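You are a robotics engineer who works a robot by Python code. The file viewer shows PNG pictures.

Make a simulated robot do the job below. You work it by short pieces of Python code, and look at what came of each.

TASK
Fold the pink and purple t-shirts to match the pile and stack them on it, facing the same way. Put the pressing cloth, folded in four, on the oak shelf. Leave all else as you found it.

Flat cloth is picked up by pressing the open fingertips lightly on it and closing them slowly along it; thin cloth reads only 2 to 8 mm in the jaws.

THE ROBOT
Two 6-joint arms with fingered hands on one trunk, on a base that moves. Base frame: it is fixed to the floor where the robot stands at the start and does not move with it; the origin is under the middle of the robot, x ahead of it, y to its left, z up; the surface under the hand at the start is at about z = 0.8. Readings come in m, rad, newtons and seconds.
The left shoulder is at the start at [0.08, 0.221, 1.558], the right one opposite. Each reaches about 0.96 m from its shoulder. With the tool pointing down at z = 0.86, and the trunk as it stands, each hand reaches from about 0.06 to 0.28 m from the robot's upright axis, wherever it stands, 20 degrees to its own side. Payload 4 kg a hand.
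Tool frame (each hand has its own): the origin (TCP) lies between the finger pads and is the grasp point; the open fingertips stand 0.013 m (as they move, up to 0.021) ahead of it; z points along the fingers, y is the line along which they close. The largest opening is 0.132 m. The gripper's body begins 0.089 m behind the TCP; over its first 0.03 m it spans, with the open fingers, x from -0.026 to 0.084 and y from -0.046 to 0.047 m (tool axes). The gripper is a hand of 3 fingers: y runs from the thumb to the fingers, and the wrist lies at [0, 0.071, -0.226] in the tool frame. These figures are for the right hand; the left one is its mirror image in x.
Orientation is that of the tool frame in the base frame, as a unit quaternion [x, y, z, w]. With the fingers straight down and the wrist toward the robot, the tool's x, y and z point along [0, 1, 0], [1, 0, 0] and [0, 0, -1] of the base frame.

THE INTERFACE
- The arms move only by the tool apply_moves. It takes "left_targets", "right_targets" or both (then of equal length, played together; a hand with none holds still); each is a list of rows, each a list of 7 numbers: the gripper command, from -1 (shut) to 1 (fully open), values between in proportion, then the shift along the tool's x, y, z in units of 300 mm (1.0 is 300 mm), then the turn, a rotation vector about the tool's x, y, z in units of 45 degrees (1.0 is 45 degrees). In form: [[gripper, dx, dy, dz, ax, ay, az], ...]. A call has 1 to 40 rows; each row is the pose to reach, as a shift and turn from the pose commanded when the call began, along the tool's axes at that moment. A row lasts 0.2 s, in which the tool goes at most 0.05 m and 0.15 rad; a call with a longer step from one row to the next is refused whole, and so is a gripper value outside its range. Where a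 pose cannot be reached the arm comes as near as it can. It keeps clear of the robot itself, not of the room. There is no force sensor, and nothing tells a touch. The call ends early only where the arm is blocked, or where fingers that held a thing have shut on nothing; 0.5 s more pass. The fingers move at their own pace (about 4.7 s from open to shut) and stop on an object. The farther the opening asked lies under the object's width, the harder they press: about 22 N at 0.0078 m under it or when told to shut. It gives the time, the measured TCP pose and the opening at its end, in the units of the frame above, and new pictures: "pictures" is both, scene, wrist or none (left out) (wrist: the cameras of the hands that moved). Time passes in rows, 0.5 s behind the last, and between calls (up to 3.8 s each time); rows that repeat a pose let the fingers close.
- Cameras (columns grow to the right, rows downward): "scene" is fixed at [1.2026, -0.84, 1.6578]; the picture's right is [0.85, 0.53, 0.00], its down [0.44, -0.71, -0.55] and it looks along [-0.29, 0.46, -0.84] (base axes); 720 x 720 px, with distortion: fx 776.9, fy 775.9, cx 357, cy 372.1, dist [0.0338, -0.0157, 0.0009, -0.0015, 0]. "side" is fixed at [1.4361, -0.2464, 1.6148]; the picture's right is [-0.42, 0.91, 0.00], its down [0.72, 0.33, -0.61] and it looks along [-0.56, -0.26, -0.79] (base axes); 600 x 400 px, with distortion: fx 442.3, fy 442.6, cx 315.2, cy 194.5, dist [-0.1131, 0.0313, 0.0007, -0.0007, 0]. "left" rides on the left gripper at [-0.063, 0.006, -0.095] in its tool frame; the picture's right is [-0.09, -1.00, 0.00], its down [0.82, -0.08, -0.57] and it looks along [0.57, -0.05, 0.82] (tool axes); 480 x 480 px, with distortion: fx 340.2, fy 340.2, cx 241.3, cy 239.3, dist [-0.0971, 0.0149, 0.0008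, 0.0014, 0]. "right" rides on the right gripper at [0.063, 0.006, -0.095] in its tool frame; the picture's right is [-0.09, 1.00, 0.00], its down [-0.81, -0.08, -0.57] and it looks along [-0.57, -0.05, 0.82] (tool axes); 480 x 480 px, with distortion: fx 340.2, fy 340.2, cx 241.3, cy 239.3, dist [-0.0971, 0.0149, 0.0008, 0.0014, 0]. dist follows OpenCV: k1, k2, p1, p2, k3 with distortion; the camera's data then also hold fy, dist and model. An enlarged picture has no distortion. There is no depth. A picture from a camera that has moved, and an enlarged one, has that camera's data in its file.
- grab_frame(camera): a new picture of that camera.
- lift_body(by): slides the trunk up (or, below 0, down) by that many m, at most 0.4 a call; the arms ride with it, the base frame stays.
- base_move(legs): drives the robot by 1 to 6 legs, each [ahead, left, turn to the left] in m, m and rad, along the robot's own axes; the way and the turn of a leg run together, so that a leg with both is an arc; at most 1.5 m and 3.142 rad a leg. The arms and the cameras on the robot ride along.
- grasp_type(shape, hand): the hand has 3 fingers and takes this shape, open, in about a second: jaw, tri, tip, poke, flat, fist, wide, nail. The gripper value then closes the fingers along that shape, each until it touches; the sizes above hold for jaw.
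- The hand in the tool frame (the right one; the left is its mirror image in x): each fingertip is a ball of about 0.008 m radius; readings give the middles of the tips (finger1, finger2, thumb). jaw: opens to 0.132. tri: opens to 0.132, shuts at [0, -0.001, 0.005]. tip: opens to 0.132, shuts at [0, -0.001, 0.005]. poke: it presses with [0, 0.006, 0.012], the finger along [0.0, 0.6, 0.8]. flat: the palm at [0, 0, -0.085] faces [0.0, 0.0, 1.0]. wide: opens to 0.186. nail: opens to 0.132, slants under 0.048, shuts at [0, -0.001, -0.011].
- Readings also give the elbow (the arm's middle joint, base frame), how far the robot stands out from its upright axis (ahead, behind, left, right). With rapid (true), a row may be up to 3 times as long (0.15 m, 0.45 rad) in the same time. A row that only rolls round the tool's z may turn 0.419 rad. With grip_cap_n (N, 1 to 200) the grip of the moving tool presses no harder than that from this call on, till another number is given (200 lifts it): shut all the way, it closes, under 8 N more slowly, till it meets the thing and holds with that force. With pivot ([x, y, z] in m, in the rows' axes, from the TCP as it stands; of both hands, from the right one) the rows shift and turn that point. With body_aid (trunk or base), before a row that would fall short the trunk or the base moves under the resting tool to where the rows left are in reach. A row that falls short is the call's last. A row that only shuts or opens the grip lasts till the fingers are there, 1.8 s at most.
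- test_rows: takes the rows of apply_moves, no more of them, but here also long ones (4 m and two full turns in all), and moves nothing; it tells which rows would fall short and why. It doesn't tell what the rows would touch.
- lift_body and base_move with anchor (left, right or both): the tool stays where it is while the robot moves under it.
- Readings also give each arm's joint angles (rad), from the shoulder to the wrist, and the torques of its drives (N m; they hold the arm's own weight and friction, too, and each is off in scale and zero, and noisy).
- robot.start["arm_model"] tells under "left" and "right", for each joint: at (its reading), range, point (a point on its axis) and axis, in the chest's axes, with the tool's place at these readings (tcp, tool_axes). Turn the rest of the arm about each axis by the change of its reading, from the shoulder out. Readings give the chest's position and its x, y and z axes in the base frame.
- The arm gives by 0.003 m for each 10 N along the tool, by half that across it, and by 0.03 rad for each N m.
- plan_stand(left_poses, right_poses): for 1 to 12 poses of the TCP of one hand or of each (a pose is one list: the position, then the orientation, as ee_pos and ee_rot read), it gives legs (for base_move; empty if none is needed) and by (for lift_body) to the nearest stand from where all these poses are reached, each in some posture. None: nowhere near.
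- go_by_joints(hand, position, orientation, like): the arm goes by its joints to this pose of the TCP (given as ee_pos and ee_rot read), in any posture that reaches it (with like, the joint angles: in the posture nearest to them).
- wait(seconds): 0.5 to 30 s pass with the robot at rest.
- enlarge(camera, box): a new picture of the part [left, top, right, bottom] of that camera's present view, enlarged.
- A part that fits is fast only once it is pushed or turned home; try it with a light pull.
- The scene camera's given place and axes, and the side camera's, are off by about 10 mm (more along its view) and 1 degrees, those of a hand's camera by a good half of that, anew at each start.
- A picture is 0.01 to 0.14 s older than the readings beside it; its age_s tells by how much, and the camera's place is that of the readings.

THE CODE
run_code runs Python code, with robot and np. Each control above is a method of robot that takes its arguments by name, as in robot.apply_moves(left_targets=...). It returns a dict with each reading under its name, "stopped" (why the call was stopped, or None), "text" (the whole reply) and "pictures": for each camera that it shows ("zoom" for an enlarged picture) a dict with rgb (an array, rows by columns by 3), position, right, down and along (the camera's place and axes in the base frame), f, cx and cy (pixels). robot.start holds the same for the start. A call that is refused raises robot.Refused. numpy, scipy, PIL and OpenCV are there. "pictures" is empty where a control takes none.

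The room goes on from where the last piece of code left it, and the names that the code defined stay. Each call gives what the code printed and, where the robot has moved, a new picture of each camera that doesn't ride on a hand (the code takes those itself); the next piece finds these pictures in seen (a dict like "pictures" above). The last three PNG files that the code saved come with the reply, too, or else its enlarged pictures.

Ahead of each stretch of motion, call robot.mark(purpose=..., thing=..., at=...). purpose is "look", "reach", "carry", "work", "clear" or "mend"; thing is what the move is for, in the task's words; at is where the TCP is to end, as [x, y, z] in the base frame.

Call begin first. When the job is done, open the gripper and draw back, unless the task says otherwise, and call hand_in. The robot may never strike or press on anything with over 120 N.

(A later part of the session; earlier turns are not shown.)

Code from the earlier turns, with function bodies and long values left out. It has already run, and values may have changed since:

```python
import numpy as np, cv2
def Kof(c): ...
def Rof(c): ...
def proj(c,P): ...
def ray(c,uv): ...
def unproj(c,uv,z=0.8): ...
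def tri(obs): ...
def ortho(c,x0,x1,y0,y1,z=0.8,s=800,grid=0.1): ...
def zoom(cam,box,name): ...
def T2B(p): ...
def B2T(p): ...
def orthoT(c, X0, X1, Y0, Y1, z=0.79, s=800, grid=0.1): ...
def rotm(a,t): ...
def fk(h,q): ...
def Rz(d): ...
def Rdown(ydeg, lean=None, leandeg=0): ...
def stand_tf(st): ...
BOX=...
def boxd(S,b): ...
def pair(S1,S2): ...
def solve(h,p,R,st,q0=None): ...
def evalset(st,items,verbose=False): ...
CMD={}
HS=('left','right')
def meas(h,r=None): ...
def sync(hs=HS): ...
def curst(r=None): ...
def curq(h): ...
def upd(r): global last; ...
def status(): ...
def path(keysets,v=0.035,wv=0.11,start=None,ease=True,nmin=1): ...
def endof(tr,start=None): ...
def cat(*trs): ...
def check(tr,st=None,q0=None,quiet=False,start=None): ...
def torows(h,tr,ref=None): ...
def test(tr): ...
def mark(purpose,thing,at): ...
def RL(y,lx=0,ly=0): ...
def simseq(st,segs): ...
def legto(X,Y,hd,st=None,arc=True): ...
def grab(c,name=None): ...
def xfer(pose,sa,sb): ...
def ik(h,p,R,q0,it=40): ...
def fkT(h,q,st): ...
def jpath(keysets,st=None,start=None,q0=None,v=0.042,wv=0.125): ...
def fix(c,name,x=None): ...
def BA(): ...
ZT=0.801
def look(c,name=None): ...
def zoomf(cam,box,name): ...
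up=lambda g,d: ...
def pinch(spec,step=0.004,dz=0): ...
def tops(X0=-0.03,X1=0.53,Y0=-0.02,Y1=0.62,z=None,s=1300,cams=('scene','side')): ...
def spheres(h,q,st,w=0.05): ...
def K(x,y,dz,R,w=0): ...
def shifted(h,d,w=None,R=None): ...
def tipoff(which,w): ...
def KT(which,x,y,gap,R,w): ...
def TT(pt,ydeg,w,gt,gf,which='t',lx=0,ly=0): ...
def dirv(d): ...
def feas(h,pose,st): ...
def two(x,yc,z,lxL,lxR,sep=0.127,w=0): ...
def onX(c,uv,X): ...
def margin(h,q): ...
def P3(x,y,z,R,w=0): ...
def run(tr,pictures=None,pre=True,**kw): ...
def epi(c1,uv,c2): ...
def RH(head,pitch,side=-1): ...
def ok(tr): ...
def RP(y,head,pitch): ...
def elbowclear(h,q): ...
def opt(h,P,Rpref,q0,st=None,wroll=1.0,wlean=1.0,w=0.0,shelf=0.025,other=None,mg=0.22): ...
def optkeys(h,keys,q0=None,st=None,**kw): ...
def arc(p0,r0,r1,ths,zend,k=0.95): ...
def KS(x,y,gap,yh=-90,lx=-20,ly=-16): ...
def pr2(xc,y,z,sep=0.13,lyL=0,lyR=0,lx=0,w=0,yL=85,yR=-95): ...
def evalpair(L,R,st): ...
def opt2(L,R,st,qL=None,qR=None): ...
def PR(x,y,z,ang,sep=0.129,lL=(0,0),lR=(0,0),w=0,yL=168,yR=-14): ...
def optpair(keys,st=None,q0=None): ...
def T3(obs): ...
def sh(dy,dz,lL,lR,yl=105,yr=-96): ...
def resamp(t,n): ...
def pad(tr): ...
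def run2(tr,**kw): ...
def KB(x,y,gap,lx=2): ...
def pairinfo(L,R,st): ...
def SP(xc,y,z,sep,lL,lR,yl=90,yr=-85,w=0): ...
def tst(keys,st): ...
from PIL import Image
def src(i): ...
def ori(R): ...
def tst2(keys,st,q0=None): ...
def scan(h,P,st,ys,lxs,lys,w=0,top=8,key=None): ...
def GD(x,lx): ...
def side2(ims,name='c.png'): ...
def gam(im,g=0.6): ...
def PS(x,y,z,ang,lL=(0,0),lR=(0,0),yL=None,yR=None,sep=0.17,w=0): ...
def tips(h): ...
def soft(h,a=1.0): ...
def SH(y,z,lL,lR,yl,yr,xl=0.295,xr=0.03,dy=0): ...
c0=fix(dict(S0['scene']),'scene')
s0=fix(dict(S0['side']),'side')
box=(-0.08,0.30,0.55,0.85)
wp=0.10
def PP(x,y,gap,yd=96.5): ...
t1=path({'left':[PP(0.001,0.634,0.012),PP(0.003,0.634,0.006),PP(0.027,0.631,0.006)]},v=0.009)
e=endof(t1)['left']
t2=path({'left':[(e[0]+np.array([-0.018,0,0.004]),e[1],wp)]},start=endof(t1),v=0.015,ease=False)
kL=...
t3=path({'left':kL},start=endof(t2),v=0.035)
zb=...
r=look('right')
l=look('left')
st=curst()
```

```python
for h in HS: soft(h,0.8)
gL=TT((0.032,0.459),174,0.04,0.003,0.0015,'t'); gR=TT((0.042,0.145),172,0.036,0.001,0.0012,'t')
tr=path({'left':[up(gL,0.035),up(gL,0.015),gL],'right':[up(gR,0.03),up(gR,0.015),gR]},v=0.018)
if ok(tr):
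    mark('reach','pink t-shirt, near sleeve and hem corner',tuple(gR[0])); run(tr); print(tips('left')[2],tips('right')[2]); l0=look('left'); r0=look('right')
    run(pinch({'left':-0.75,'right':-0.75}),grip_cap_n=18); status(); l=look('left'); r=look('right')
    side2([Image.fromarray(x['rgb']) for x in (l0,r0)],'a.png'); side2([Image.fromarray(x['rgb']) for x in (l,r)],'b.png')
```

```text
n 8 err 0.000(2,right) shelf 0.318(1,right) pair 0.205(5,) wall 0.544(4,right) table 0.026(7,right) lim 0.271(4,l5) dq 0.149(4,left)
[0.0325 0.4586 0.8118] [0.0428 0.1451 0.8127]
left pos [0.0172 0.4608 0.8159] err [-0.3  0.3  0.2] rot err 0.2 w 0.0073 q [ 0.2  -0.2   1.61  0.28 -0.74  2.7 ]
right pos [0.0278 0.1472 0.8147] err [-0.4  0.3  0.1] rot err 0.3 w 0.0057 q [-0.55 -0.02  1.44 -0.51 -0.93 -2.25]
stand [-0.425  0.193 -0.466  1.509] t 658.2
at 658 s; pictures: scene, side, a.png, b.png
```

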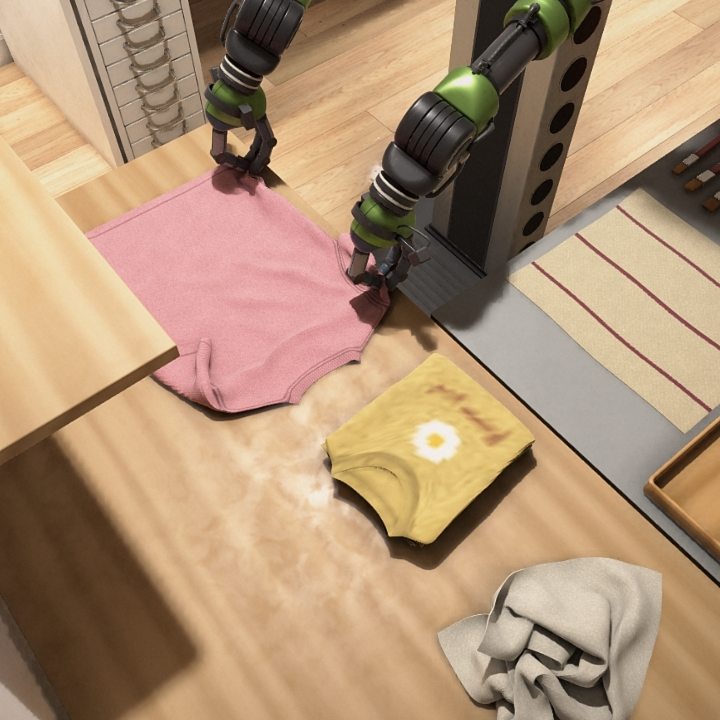

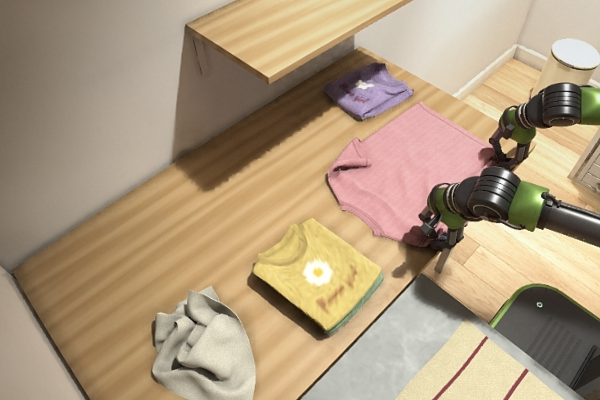

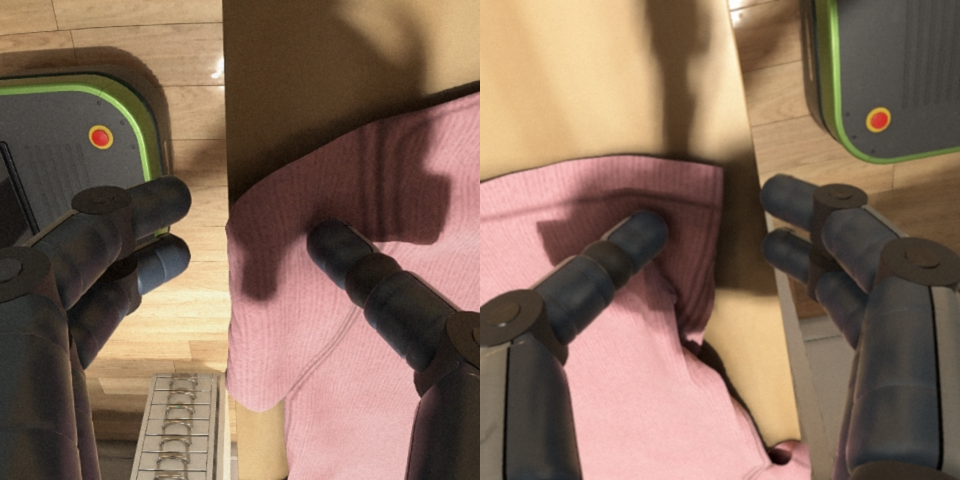

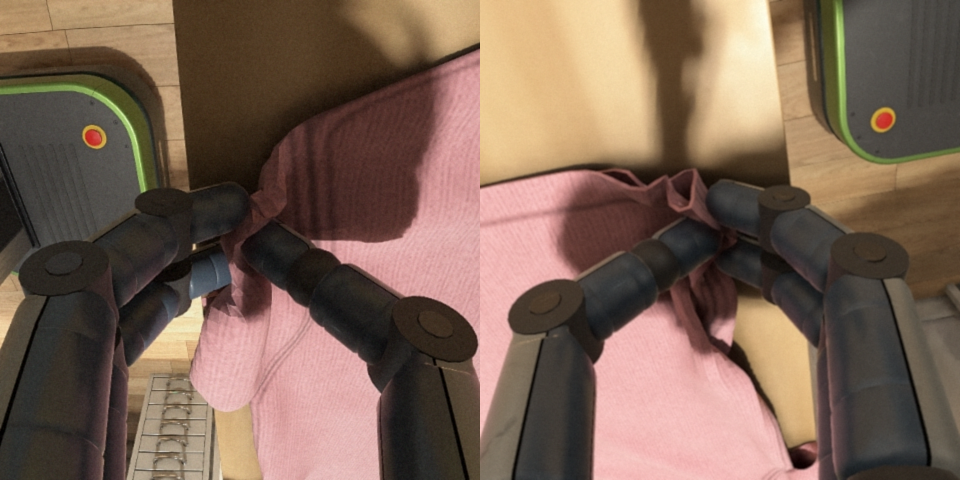

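```python
ks=optpair([(P3(0.024,0.462,0.845,RL(172,0,0)),P3(0.031,0.146,0.836,RL(172,0,0))),(P3(0.045,0.461,0.876,RL(170,2,0)),P3(0.044,0.144,0.854,RL(173,2,0))),
            (P3(0.093,0.458,0.895,RL(168,8,0)),P3(0.076,0.141,0.868,RL(174,8,0))),(P3(0.138,0.455,0.865,RL(167,16,0)),P3(0.106,0.139,0.85,RL(174,16,0))),(P3(0.166,0.453,0.836,RL(166,24,0)),P3(0.126,0.138,0.829,RL(174,24,0)))])
tr=path(ks,v=0.022)
if ok(tr):
    mark('work','pink t-shirt, fold the near side in',(0.126,0.138,0.829)); run(tr); status()
    l=look('left'); r=look('right'); side2([Image.fromarray(x['rgb']) for x in (l,r)]); tops(-0.02,0.42,0.04,0.60,ZT+0.01,1300)
```

```text
dev ['0/0', '0/0', '0/0', '0/0', '0/0'] [ 0.11  0.55  0.71  0.21 -1.03  2.74] [-0.34  0.5   0.77 -0.18 -1.04 -2.65]
n 12 err 0.000(10,left) shelf 0.118(11,left) pair 0.206(0,) wall 0.363(11,left) table 0.022(11,right) lim 0.235(7,l5) dq 0.216(10,left)
left pos [0.1656 0.4538 0.8352] err [-0.4  0.8 -0.8] rot err 0.3 w 0.0071 q [ 0.12  0.52  0.77  0.21 -1.05  2.74]
right pos [0.1251 0.1377 0.829 ] err [-0.9 -0.3  0. ] rot err 0.2 w 0.0053 q [-0.35  0.48  0.82 -0.18 -1.06 -2.64]
stand [-0.425  0.193 -0.466  1.509] t 661.2
at 661 s; pictures: scene, side, c.png, a.png, b.png
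```

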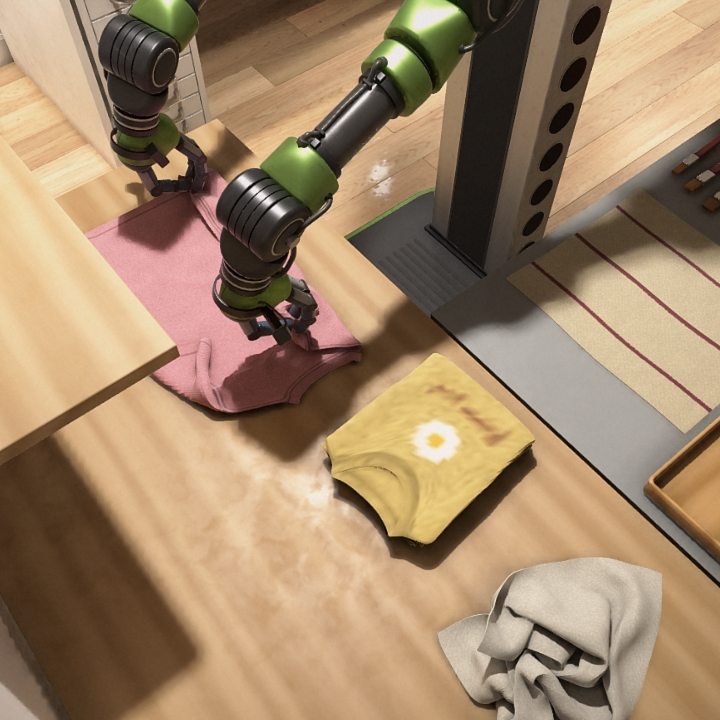

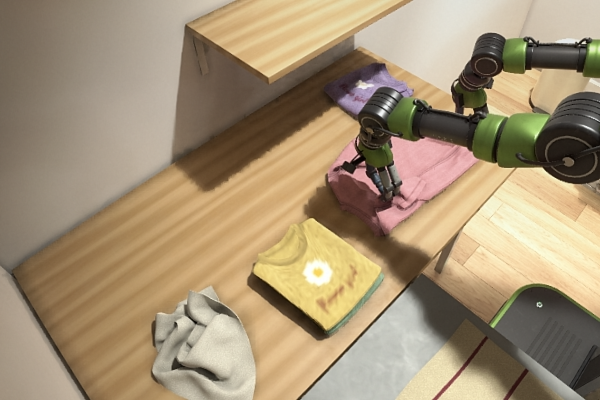

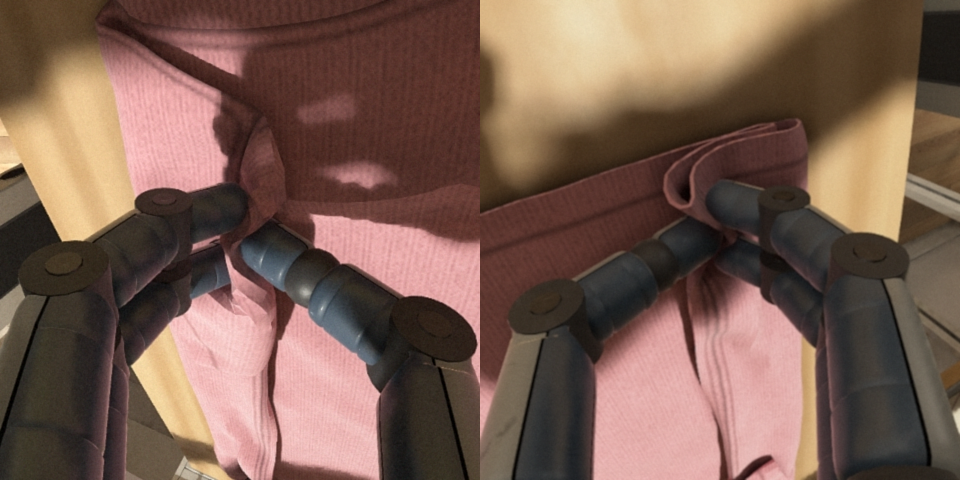

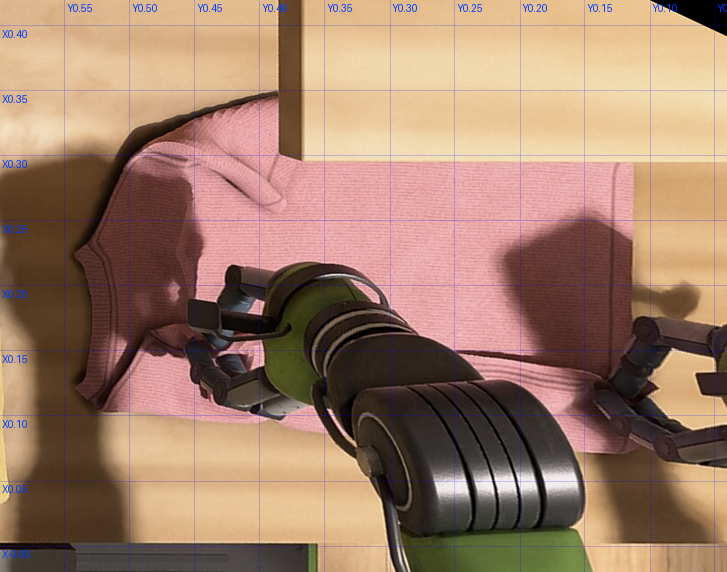

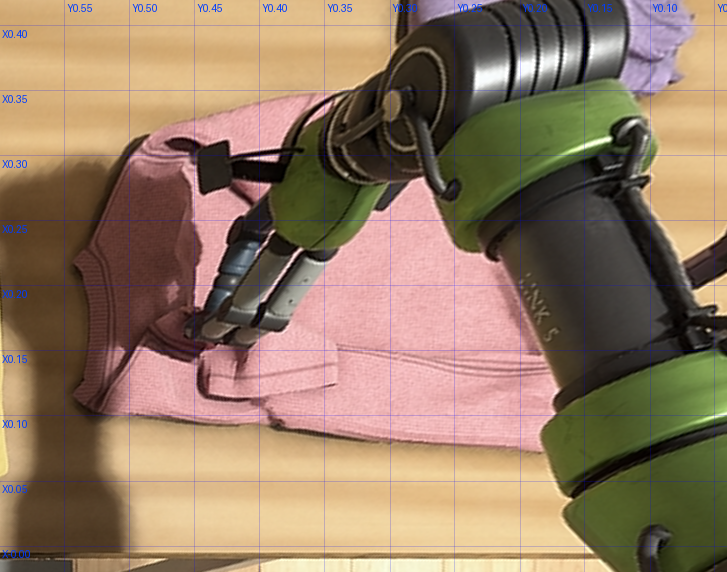

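```python
pl,Rl,_=CMD['left']; pr,Rr,_=CMD['right']
t1=path({'left':[(pl+np.array([-0.016,0.005,0.018]),Rl,0),(pl+np.array([-0.03,0.008,0.002]),Rl,0)],'right':[(pr+np.array([-0.005,0.002,0.006]),Rr,0),(pr+np.array([-0.009,0.003,0]),Rr,0)]},v=0.012,ease=False)
if ok(t1):
    run(t1); l=look('left','l.png'); tops(-0.02,0.42,0.04,0.60,ZT+0.01,1300)
```

```text
n 4 err 0.000(2,left) shelf 0.124(0,left) pair 0.217(0,) wall 0.371(0,left) table 0.022(3,right) lim 0.247(1,l5) dq 0.079(0,left)
at 663 s; pictures: scene, side, l.png, a.png, b.png
```

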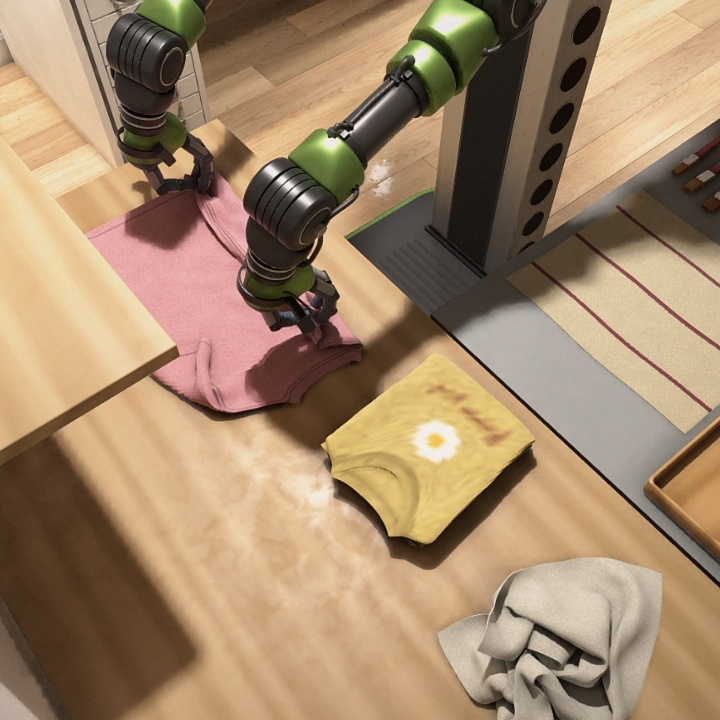

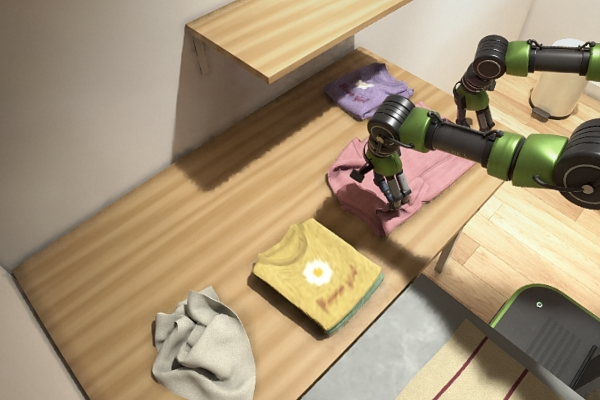

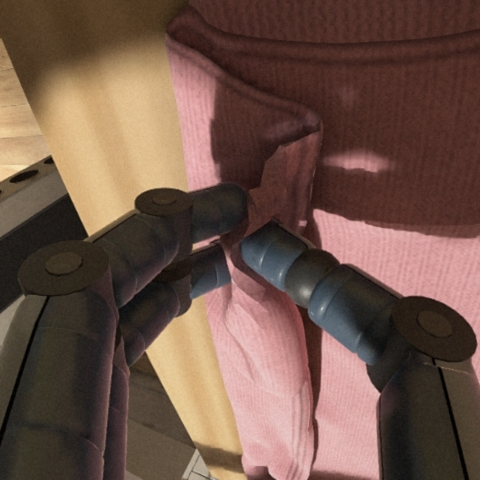

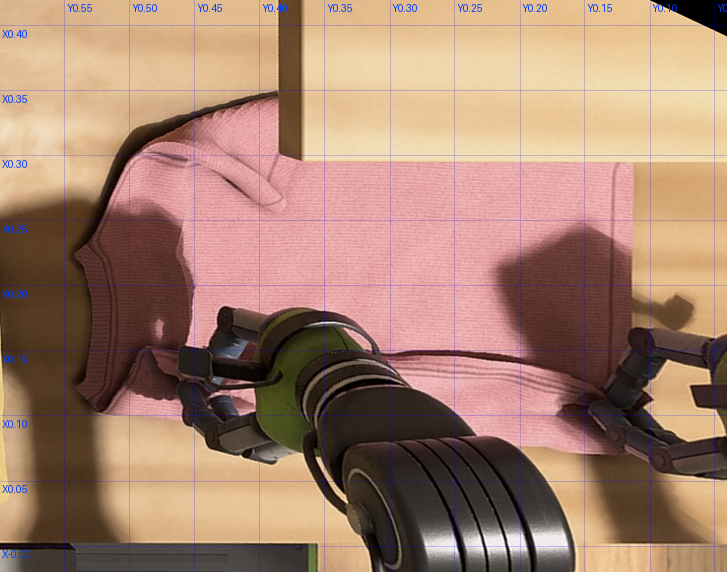

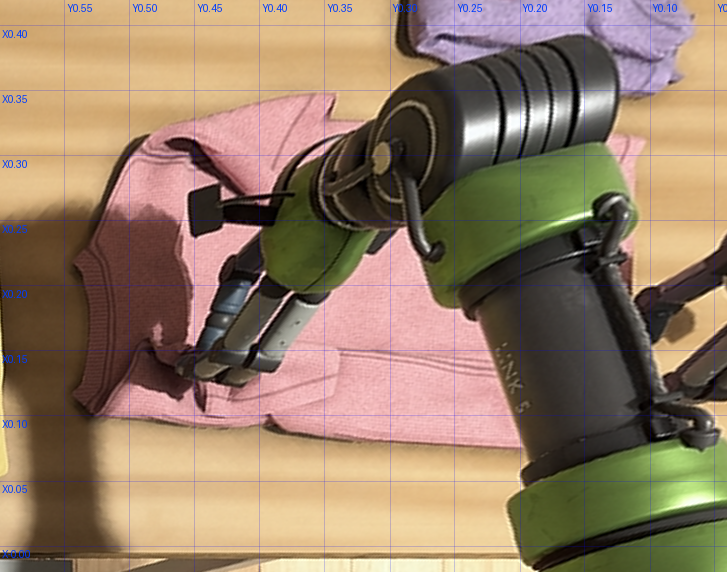

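```python
ks=optpair([(P3(0.105,0.461,0.872,RL(168,12,0)),P3(0.09,0.141,0.85,RL(174,14,0))),(P3(0.056,0.464,0.872,RL(170,0,0)),P3(0.056,0.143,0.853,RL(173,4,0))),
            (P3(0.075,0.463,0.878,RL(169,8,0)),P3(0.072,0.142,0.858,RL(174,8,0))),(P3(0.11,0.461,0.857,RL(167,16,0)),P3(0.098,0.140,0.845,RL(174,16,0))),(P3(0.136,0.46,0.835,RL(166,24,0)),P3(0.117,0.139,0.828,RL(174,24,0)))])
tr=path(ks,v=0.02)
if ok(tr):
    run(tr); l=look('left','l.png'); tops(-0.02,0.42,0.04,0.60,ZT+0.01,1300)
```

```text
dev ['0/0', '0/0', '0/0', '0/0', '0/0'] [ 0.13  0.42  0.91  0.21 -1.11  2.74] [-0.35  0.47  0.82 -0.18 -1.06 -2.64]
n 12 err 0.000(0,left) shelf 0.148(11,left) pair 0.218(5,) wall 0.393(11,left) table 0.021(11,right) lim 0.243(2,l5) dq 0.189(1,left)
at 666 s; pictures: scene, side, l.png, a.png, b.png
```

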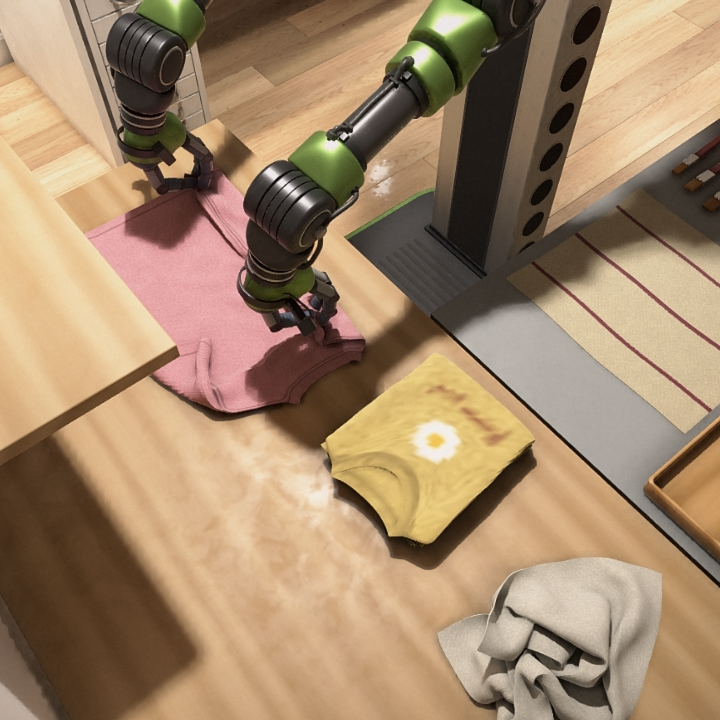

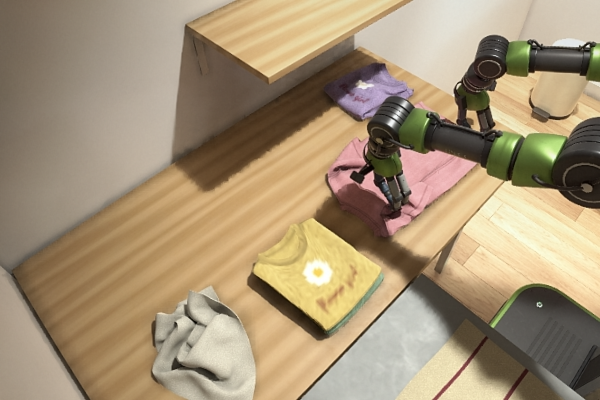

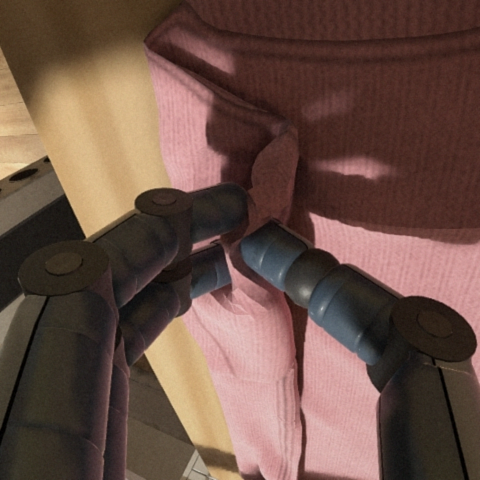

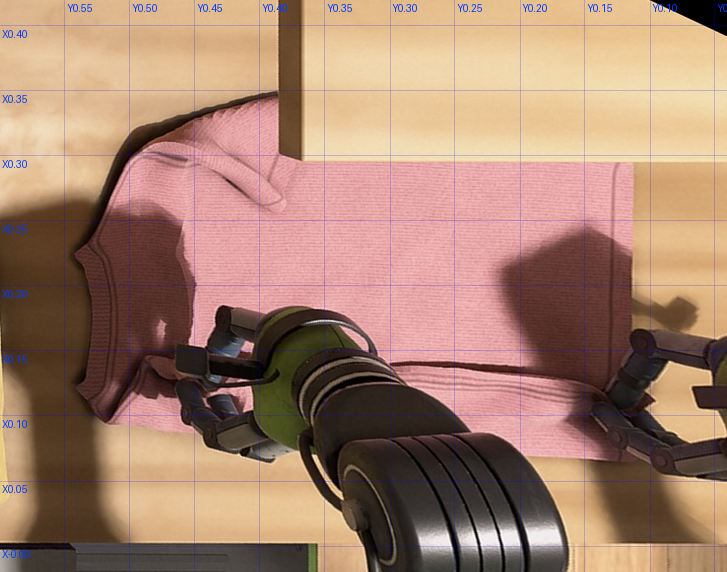

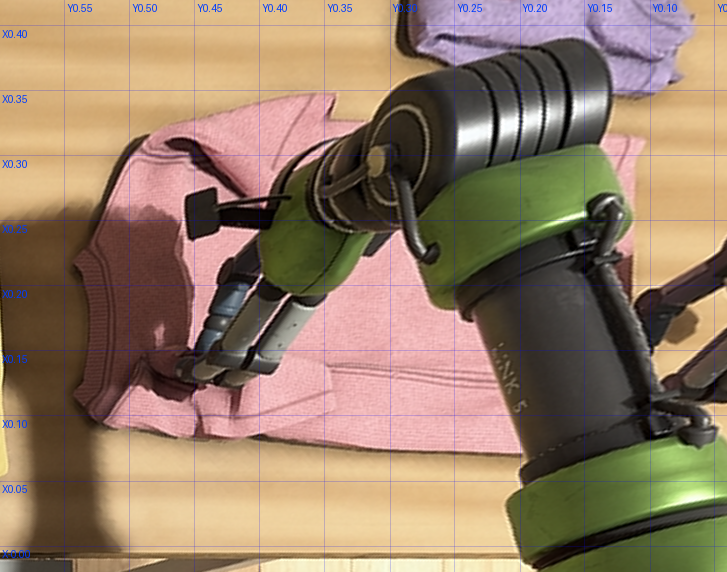

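```python
pl,Rl,_=CMD['left']; pr,Rr,_=CMD['right']
t2=path({'left':[(pl+np.array([0.012,0,-0.002]),Rl,0.028)],'right':[(pr+np.array([0.011,0,0.0]),Rr,0.024)]},nmin=6,ease=False)
e=endof(t2)
sN=(-0.278,0.193,12,curst()[3])
def rideback(g,s_to,s_from=None):
    s_from=s_from or curst(); Ra,pa=stand_tf(s_from); Rb,pb=stand_tf(s_to); M=Ra@Rb.T
    return (M@(g[0]-pb)+pa,M@g[1],g[2])
tL=P3(0.262,0.47,0.915,RL(150,-8,2),0.03); tR=P3(0.285,0.155,0.905,RL(180,-4,0),0.032)
bL,bR=rideback(tL,sN),rideback(tR,sN); print(bL[0],bR[0])
ks=optpair([((pl+np.array([0.042,0,-0.006]),RL(164,10,0),0.028),(pr+np.array([0.036,0,-0.003]),RL(173,10,0),0.026)),
            ((pl+np.array([0.06,-0.005,0.02]),RL(160,4,0),0.028),(pr+np.array([0.05,-0.005,0.025]),RL(172,4,0),0.028)),(bL,bR)])
t3=path(ks,start=e,v=0.028)
if ok(cat(t2,t3)):
    mark('clear','pink t-shirt',tuple(ks['right'][1][0])); run(cat(t2,t3)); status(); tops(-0.02,0.42,0.04,0.60,ZT+0.01,1300); look('left','l.png')
```

```text
[0.1622 0.347  0.915 ] [0.1166 0.0345 0.905 ]
dev ['0/0', '0/0', '0/0'] [-0.    0.12  1.52  0.59 -1.02  2.25] [-0.22  0.02  1.63 -0.36 -0.96 -2.61]
n 16 err 0.000(5,left) shelf 0.137(5,left) pair 0.221(8,) wall 0.369(10,left) table 0.019(5,right) lim 0.265(0,l5) dq 0.132(10,right)
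left pos [0.1625 0.3475 0.9144] err [ 0.3  0.5 -0.6] rot err 0.4 w 0.0283 q [ 0.    0.11  1.54  0.59 -1.02  2.25]
right pos [0.1166 0.0347 0.905 ] err [-0.1  0.2 -0. ] rot err 0.2 w 0.0298 q [-0.22  0.01  1.65 -0.36 -0.97 -2.61]
stand [-0.425  0.193 -0.466  1.509] t 669.4
at 669 s; pictures: scene, side, a.png, b.png, l.png
```

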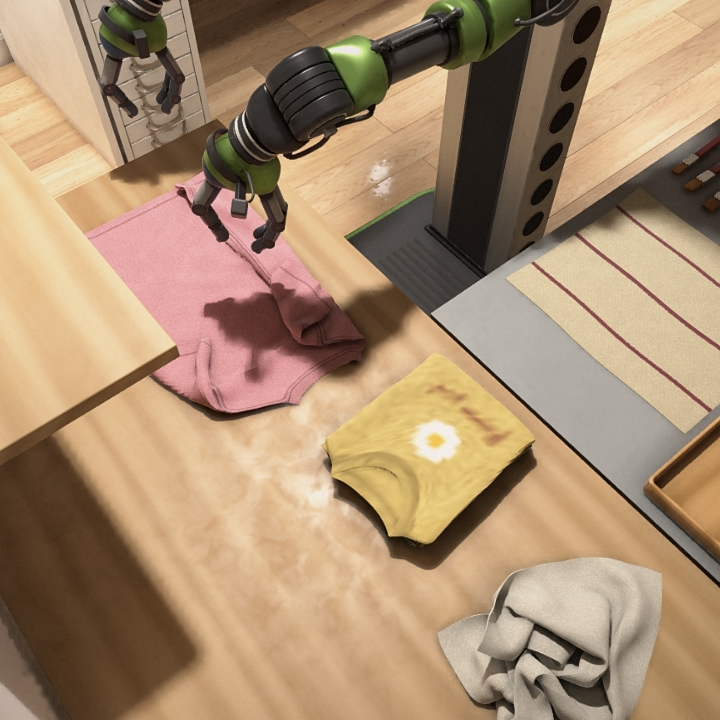

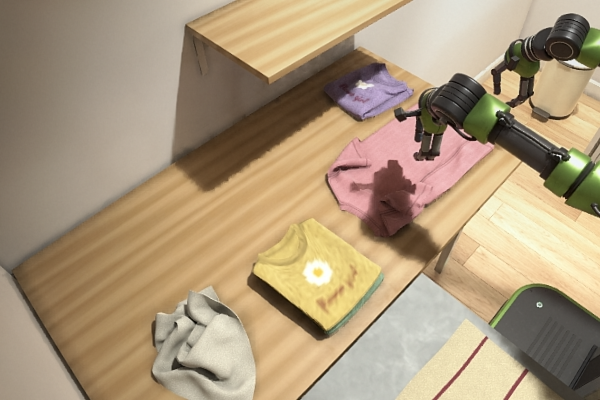

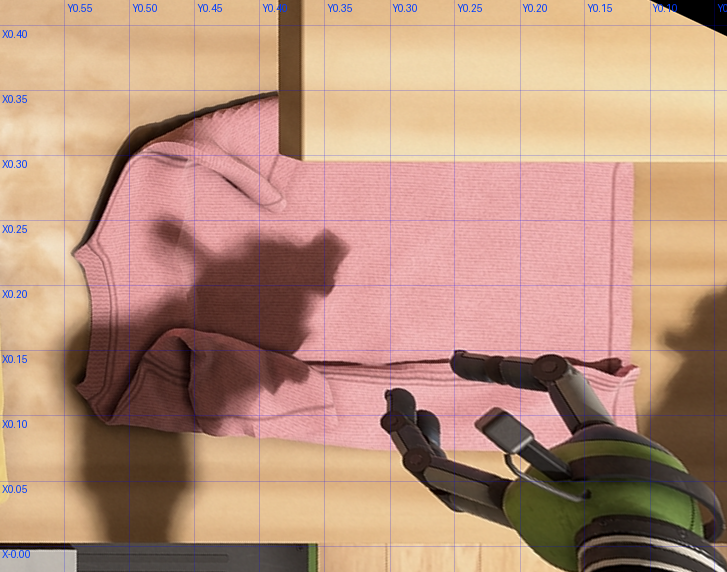

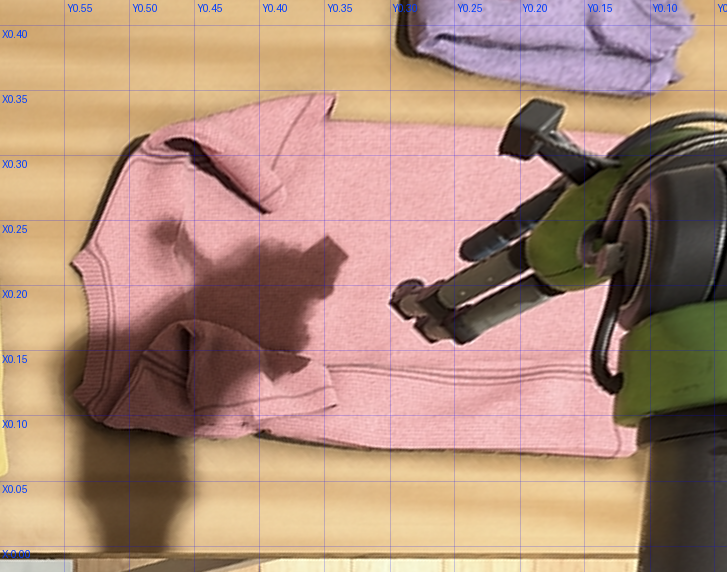

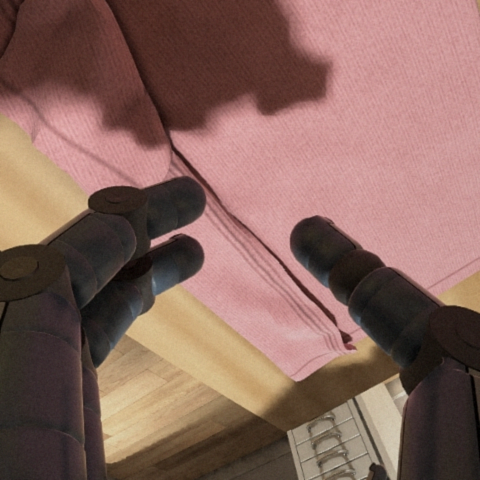

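```python
for h in HS: print(h,'shelf',boxd(spheres(h,curq(h),sN,0.03),BOX['shelf']).round(3))
mark('reach','pink t-shirt, far cuff and hem corner',(0.30,0.125,0.815))
r=upd(robot.base_move(legs=[legto(*sN[:3])])); r=upd(robot.lift_body(by=-0.035)); sync(); status()
l=look('left','l.png'); r=look('right','r.png'); zb=zoomf('side',[315,120,405,200],'b.png')
```

```text
left shelf 0.09
right shelf 0.068
left pos [0.255  0.4727 0.8797] err [0. 0. 0.] rot err 0.0 w 0.0283 q [ 0.    0.11  1.54  0.59 -1.02  2.25]
right pos [0.2788 0.1573 0.8697] err [0. 0. 0.] rot err 0.0 w 0.0298 q [-0.22  0.01  1.65 -0.36 -0.97 -2.61]
stand [-0.283  0.196 12.196  1.474] t 672.9
at 673 s; pictures: scene, side, l.png, r.png, b.png
```

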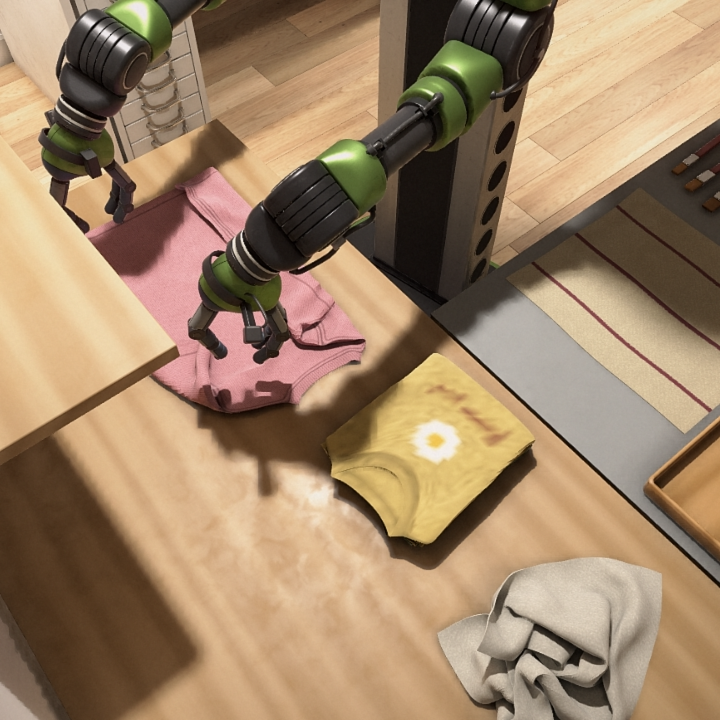

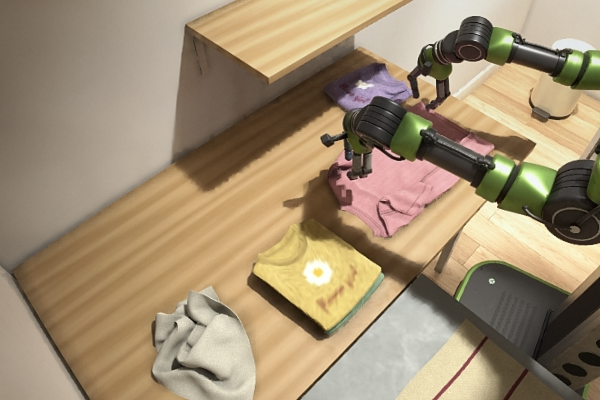

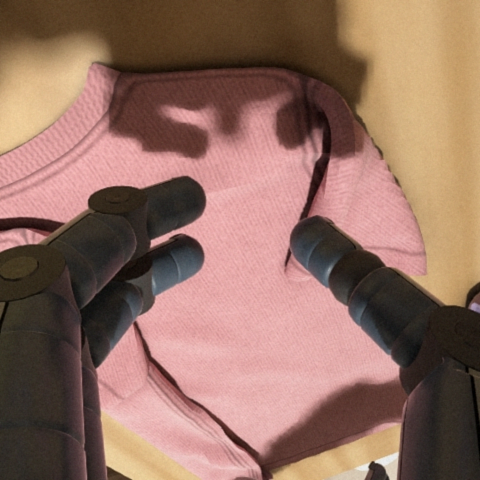

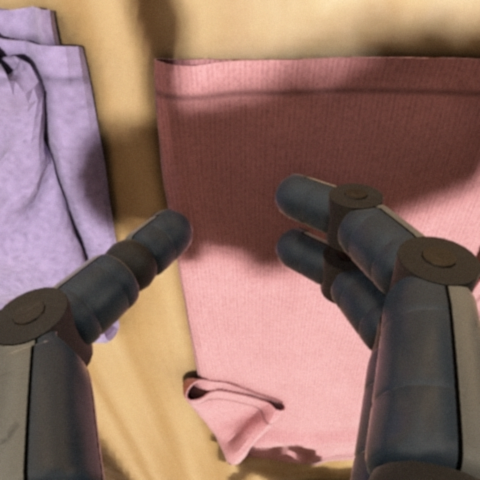

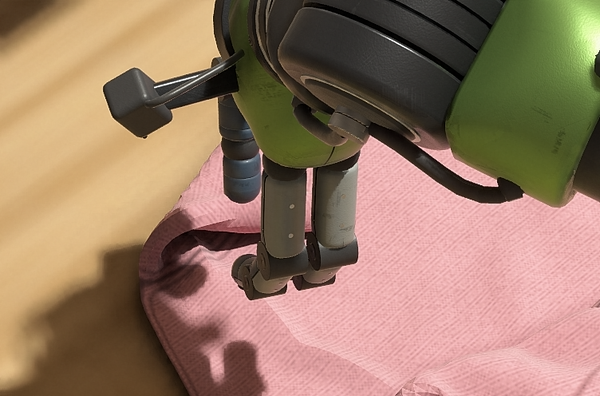

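```python
zr=zoomf('right',[170,350,300,480],'a.png')
print('cuff corner',T3([(l,(287,277)),(r,(283,408))]),'low corner',T3([(l,(426,273)),(r,(185,378))]))
print('hem corner',B2T(unproj(r,[(156,58),(175,220),(480,58)],0.805)).round(3))
side2([orthoT(l,0.2,0.38,0.32,0.54,z=0.811,s=2600,grid=0.02)])
```

```text
cuff corner ([0.2586, 0.3883, 0.8101], [0.0022, 0.0022]) low corner ([0.3443, 0.3411, 0.8123], [0.0013, 0.0013])
hem corner [[0.317 0.103 0.805]
 [0.323 0.189 0.805]
 [0.173 0.109 0.805]]
at 673 s; pictures: a.png, c.png
```

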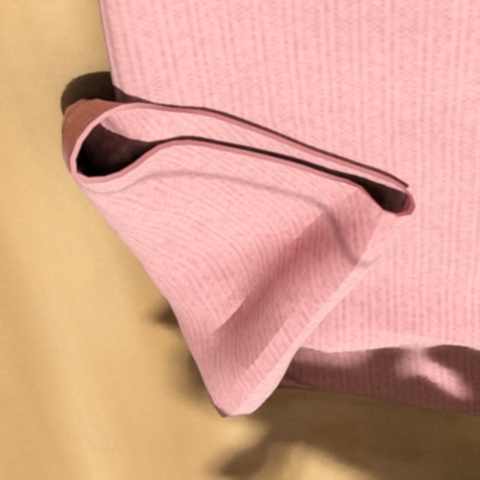

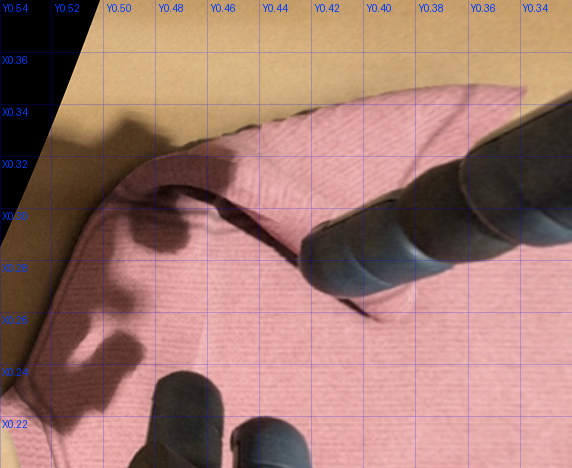

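```python
gL=TT((0.293,0.394),148,0.026,0.0038,0.005,'t'); gR=TT((0.289,0.127),178,0.03,0.0012,0.0009,'f')
tr=path({'left':[up(gL,0.035),up(gL,0.015),gL],'right':[up(gR,0.03),up(gR,0.015),gR]},v=0.02)
if ok(tr):
    run(tr); print(tips('left'),tips('right')); l0=look('left'); r0=look('right')
    run(pinch({'left':-0.5,'right':0.7}),grip_cap_n=18); status(); l=look('left'); r=look('right')
    side2([Image.fromarray(x['rgb']) for x in (l0,r0)],'a.png'); side2([Image.fromarray(x['rgb']) for x in (l,r)],'b.png')
```

```text
n 8 err 0.000(7,left) shelf 0.068(3,right) pair 0.187(6,) wall 0.250(5,right) table 0.027(7,right) lim 0.293(3,r5) dq 0.072(4,left)
[[0.263  0.4267 0.8145]
 [0.2514 0.4063 0.8142]
 [0.2937 0.3941 0.814 ]] [[0.2894 0.116  0.8116]
 [0.2906 0.1398 0.8115]
 [0.3378 0.1264 0.8118]]
left pos [0.2808 0.4022 0.8176] err [ 0.7  0.1 -0.3] rot err 0.1 w 0.0071 q [-0.2   0.29  1.16  0.42 -0.93  2.4 ]
right pos [0.3039 0.1267 0.8145] err [ 0.9  0.2 -0. ] rot err 0.2 w 0.0082 q [-0.12  0.1   1.4  -0.3  -0.87 -2.65]
stand [-0.283  0.196 12.196  1.474] t 677.8
at 678 s; pictures: scene, side, a.png, b.png
```

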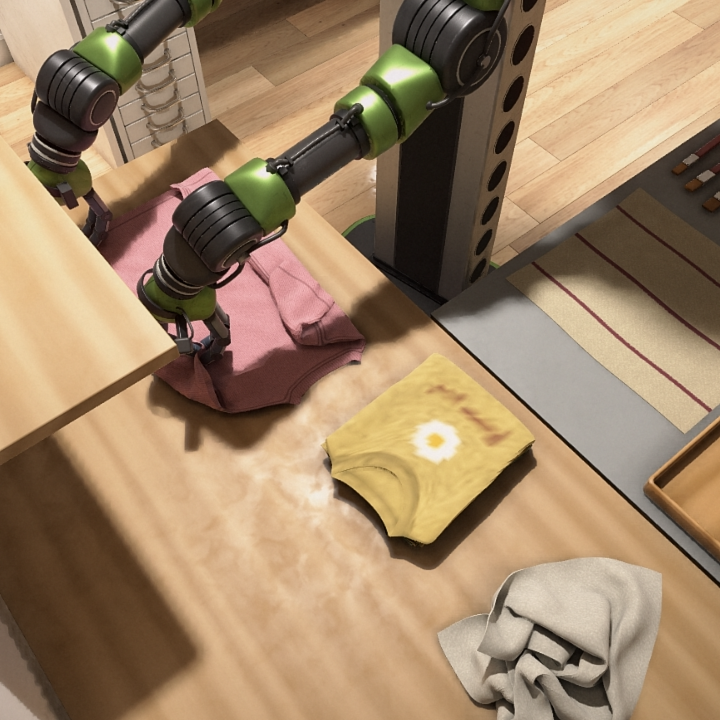

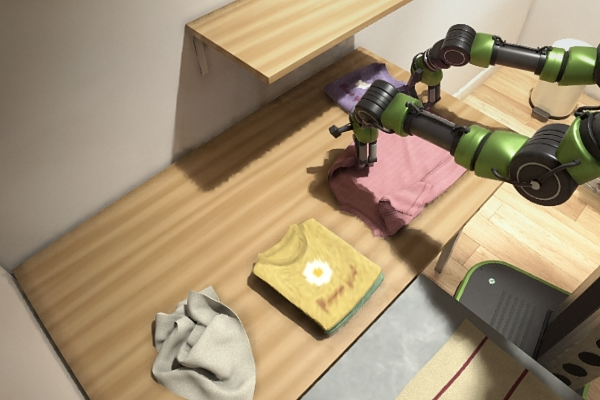

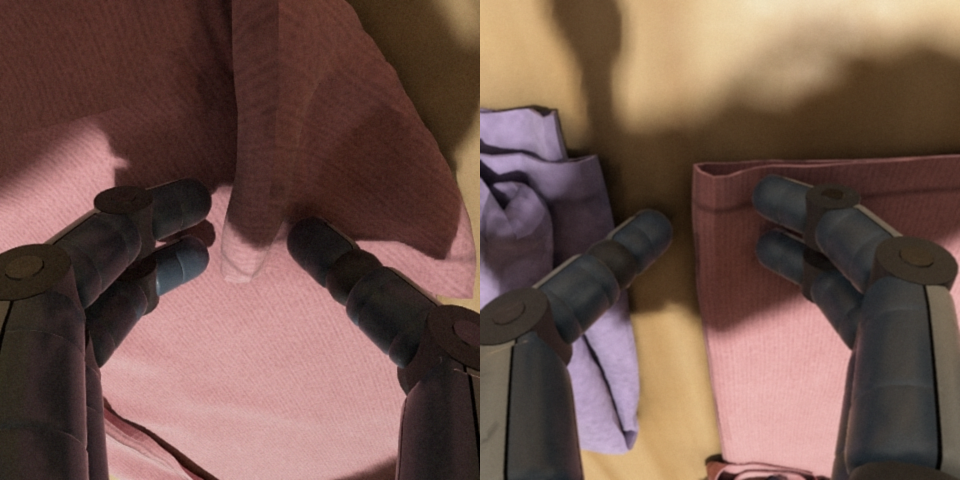

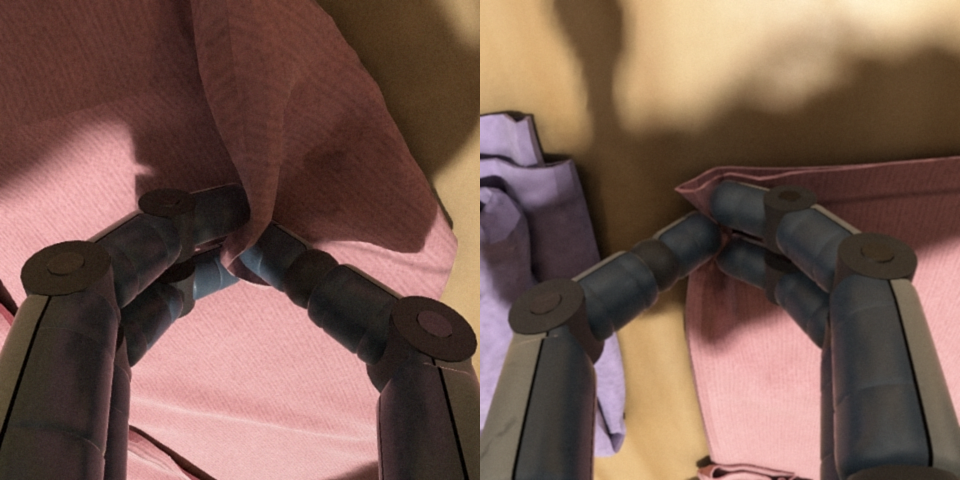

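```python
ks=optpair([(P3(0.284,0.415,0.868,RL(145,-3,0)),P3(0.301,0.127,0.84,RL(178,-2,0))),(P3(0.266,0.44,0.945,RL(135,-10,0)),P3(0.256,0.128,0.877,RL(178,-10,0)))])
tr=path(ks,v=0.024)
if ok(tr):
    mark('work','pink t-shirt, fold the far side in',(0.115,0.452,0.838)); run(tr); status(); look('left','l.png'); zoomf('scene',[90,160,380,450],'a.png'); zoomf('side',[315,80,505,250],'b.png')
```

```text
dev ['0/0', '0/0'] [-0.07  0.15  1.67  0.6  -1.24  2.14] [-0.2  -0.13  1.77 -0.43 -0.88 -2.55]
n 8 err 0.000(7,right) shelf 0.063(7,left) pair 0.184(0,) wall 0.265(0,right) table 0.030(0,right) lim 0.336(0,r5) dq 0.095(2,left)
left pos [0.2666 0.4405 0.9449] err [ 0.6  0.5 -0.1] rot err 0.4 w 0.0059 q [-0.06  0.15  1.68  0.61 -1.25  2.14]
right pos [0.257  0.1283 0.8768] err [ 1.   0.3 -0.2] rot err 0.2 w 0.0076 q [-0.21 -0.13  1.78 -0.45 -0.88 -2.53]
stand [-0.283  0.196 12.196  1.474] t 680.0
at 680 s; pictures: scene, side, l.png, a.png, b.png
```

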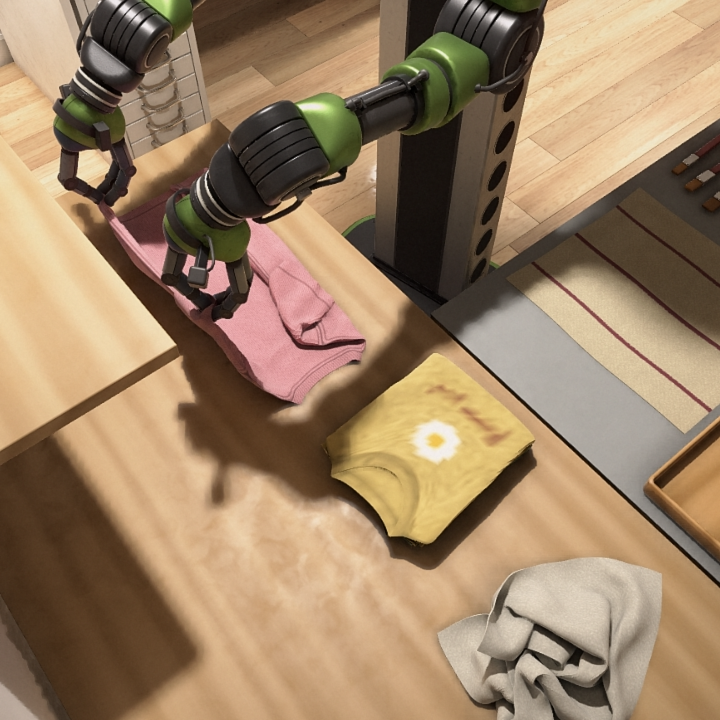

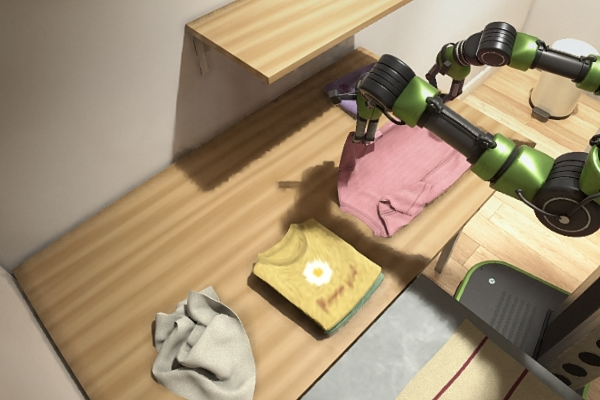

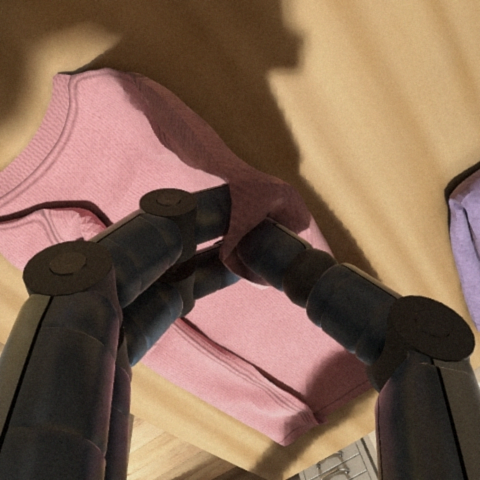

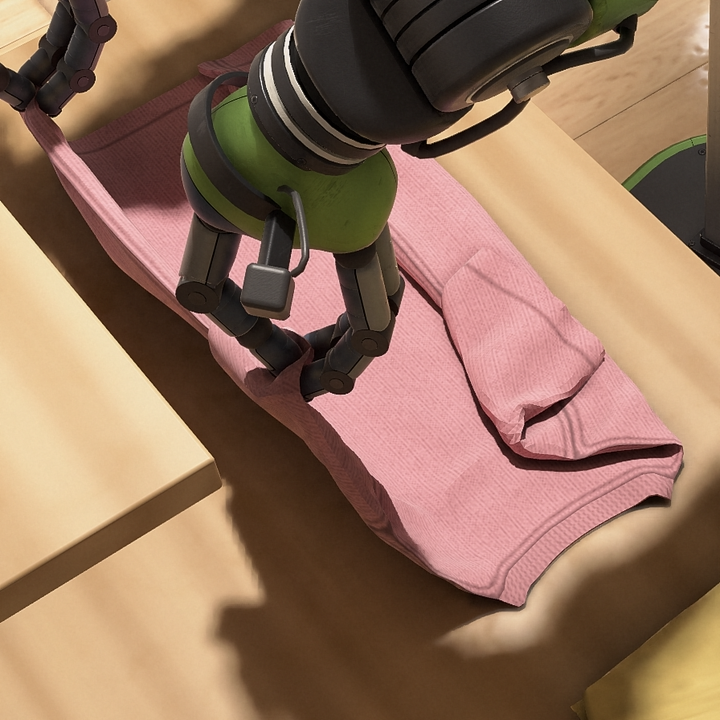

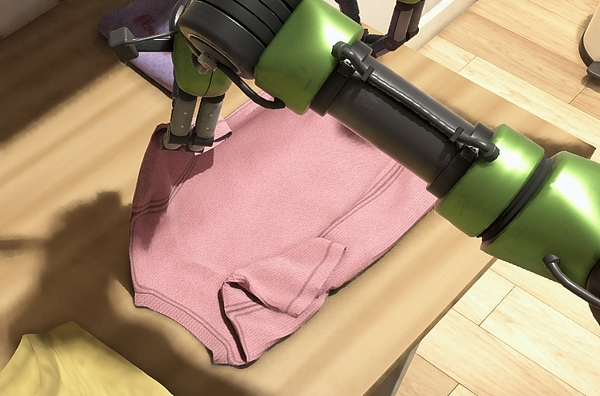

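```python
ks=optpair([(P3(0.225,0.447,0.928,RL(130,-13,0)),P3(0.23,0.129,0.872,RL(178,-14,0))),(P3(0.17,0.452,0.88,RL(124,-17,0)),P3(0.198,0.131,0.85,RL(178,-19,0))),(P3(0.122,0.455,0.84,RL(120,-22,0)),P3(0.171,0.132,0.829,RL(178,-24,0)))])
tr=path(ks,v=0.024)
if ok(tr):
    run(tr); status(); l=look('left'); r=look('right'); side2([Image.fromarray(x['rgb']) for x in (l,r)]); tops(0.0,0.36,0.04,0.60,ZT+0.01,1400)
```

```text
dev ['0/0', '0/0', '0/0'] [ 0.11 -0.28  1.76  0.91 -1.13  1.39] [-0.45 -0.38  1.75 -1.1  -0.7  -1.79]
n 10 err 0.000(9,left) shelf 0.069(0,left) pair 0.227(0,) wall 0.317(0,left) table 0.022(9,right) lim 0.466(0,r5) dq 0.124(7,right)
left pos [0.1225 0.455  0.8401] err [0.5 0.  0.1] rot err 0.3 w 0.0059 q [ 0.13 -0.28  1.76  0.92 -1.15  1.37]
right pos [0.1719 0.1322 0.8284] err [ 0.9  0.2 -0.6] rot err 0.2 w 0.0076 q [-0.47 -0.38  1.75 -1.1  -0.71 -1.78]
stand [-0.283  0.196 12.196  1.474] t 682.7
at 683 s; pictures: scene, side, c.png, a.png, b.png
```

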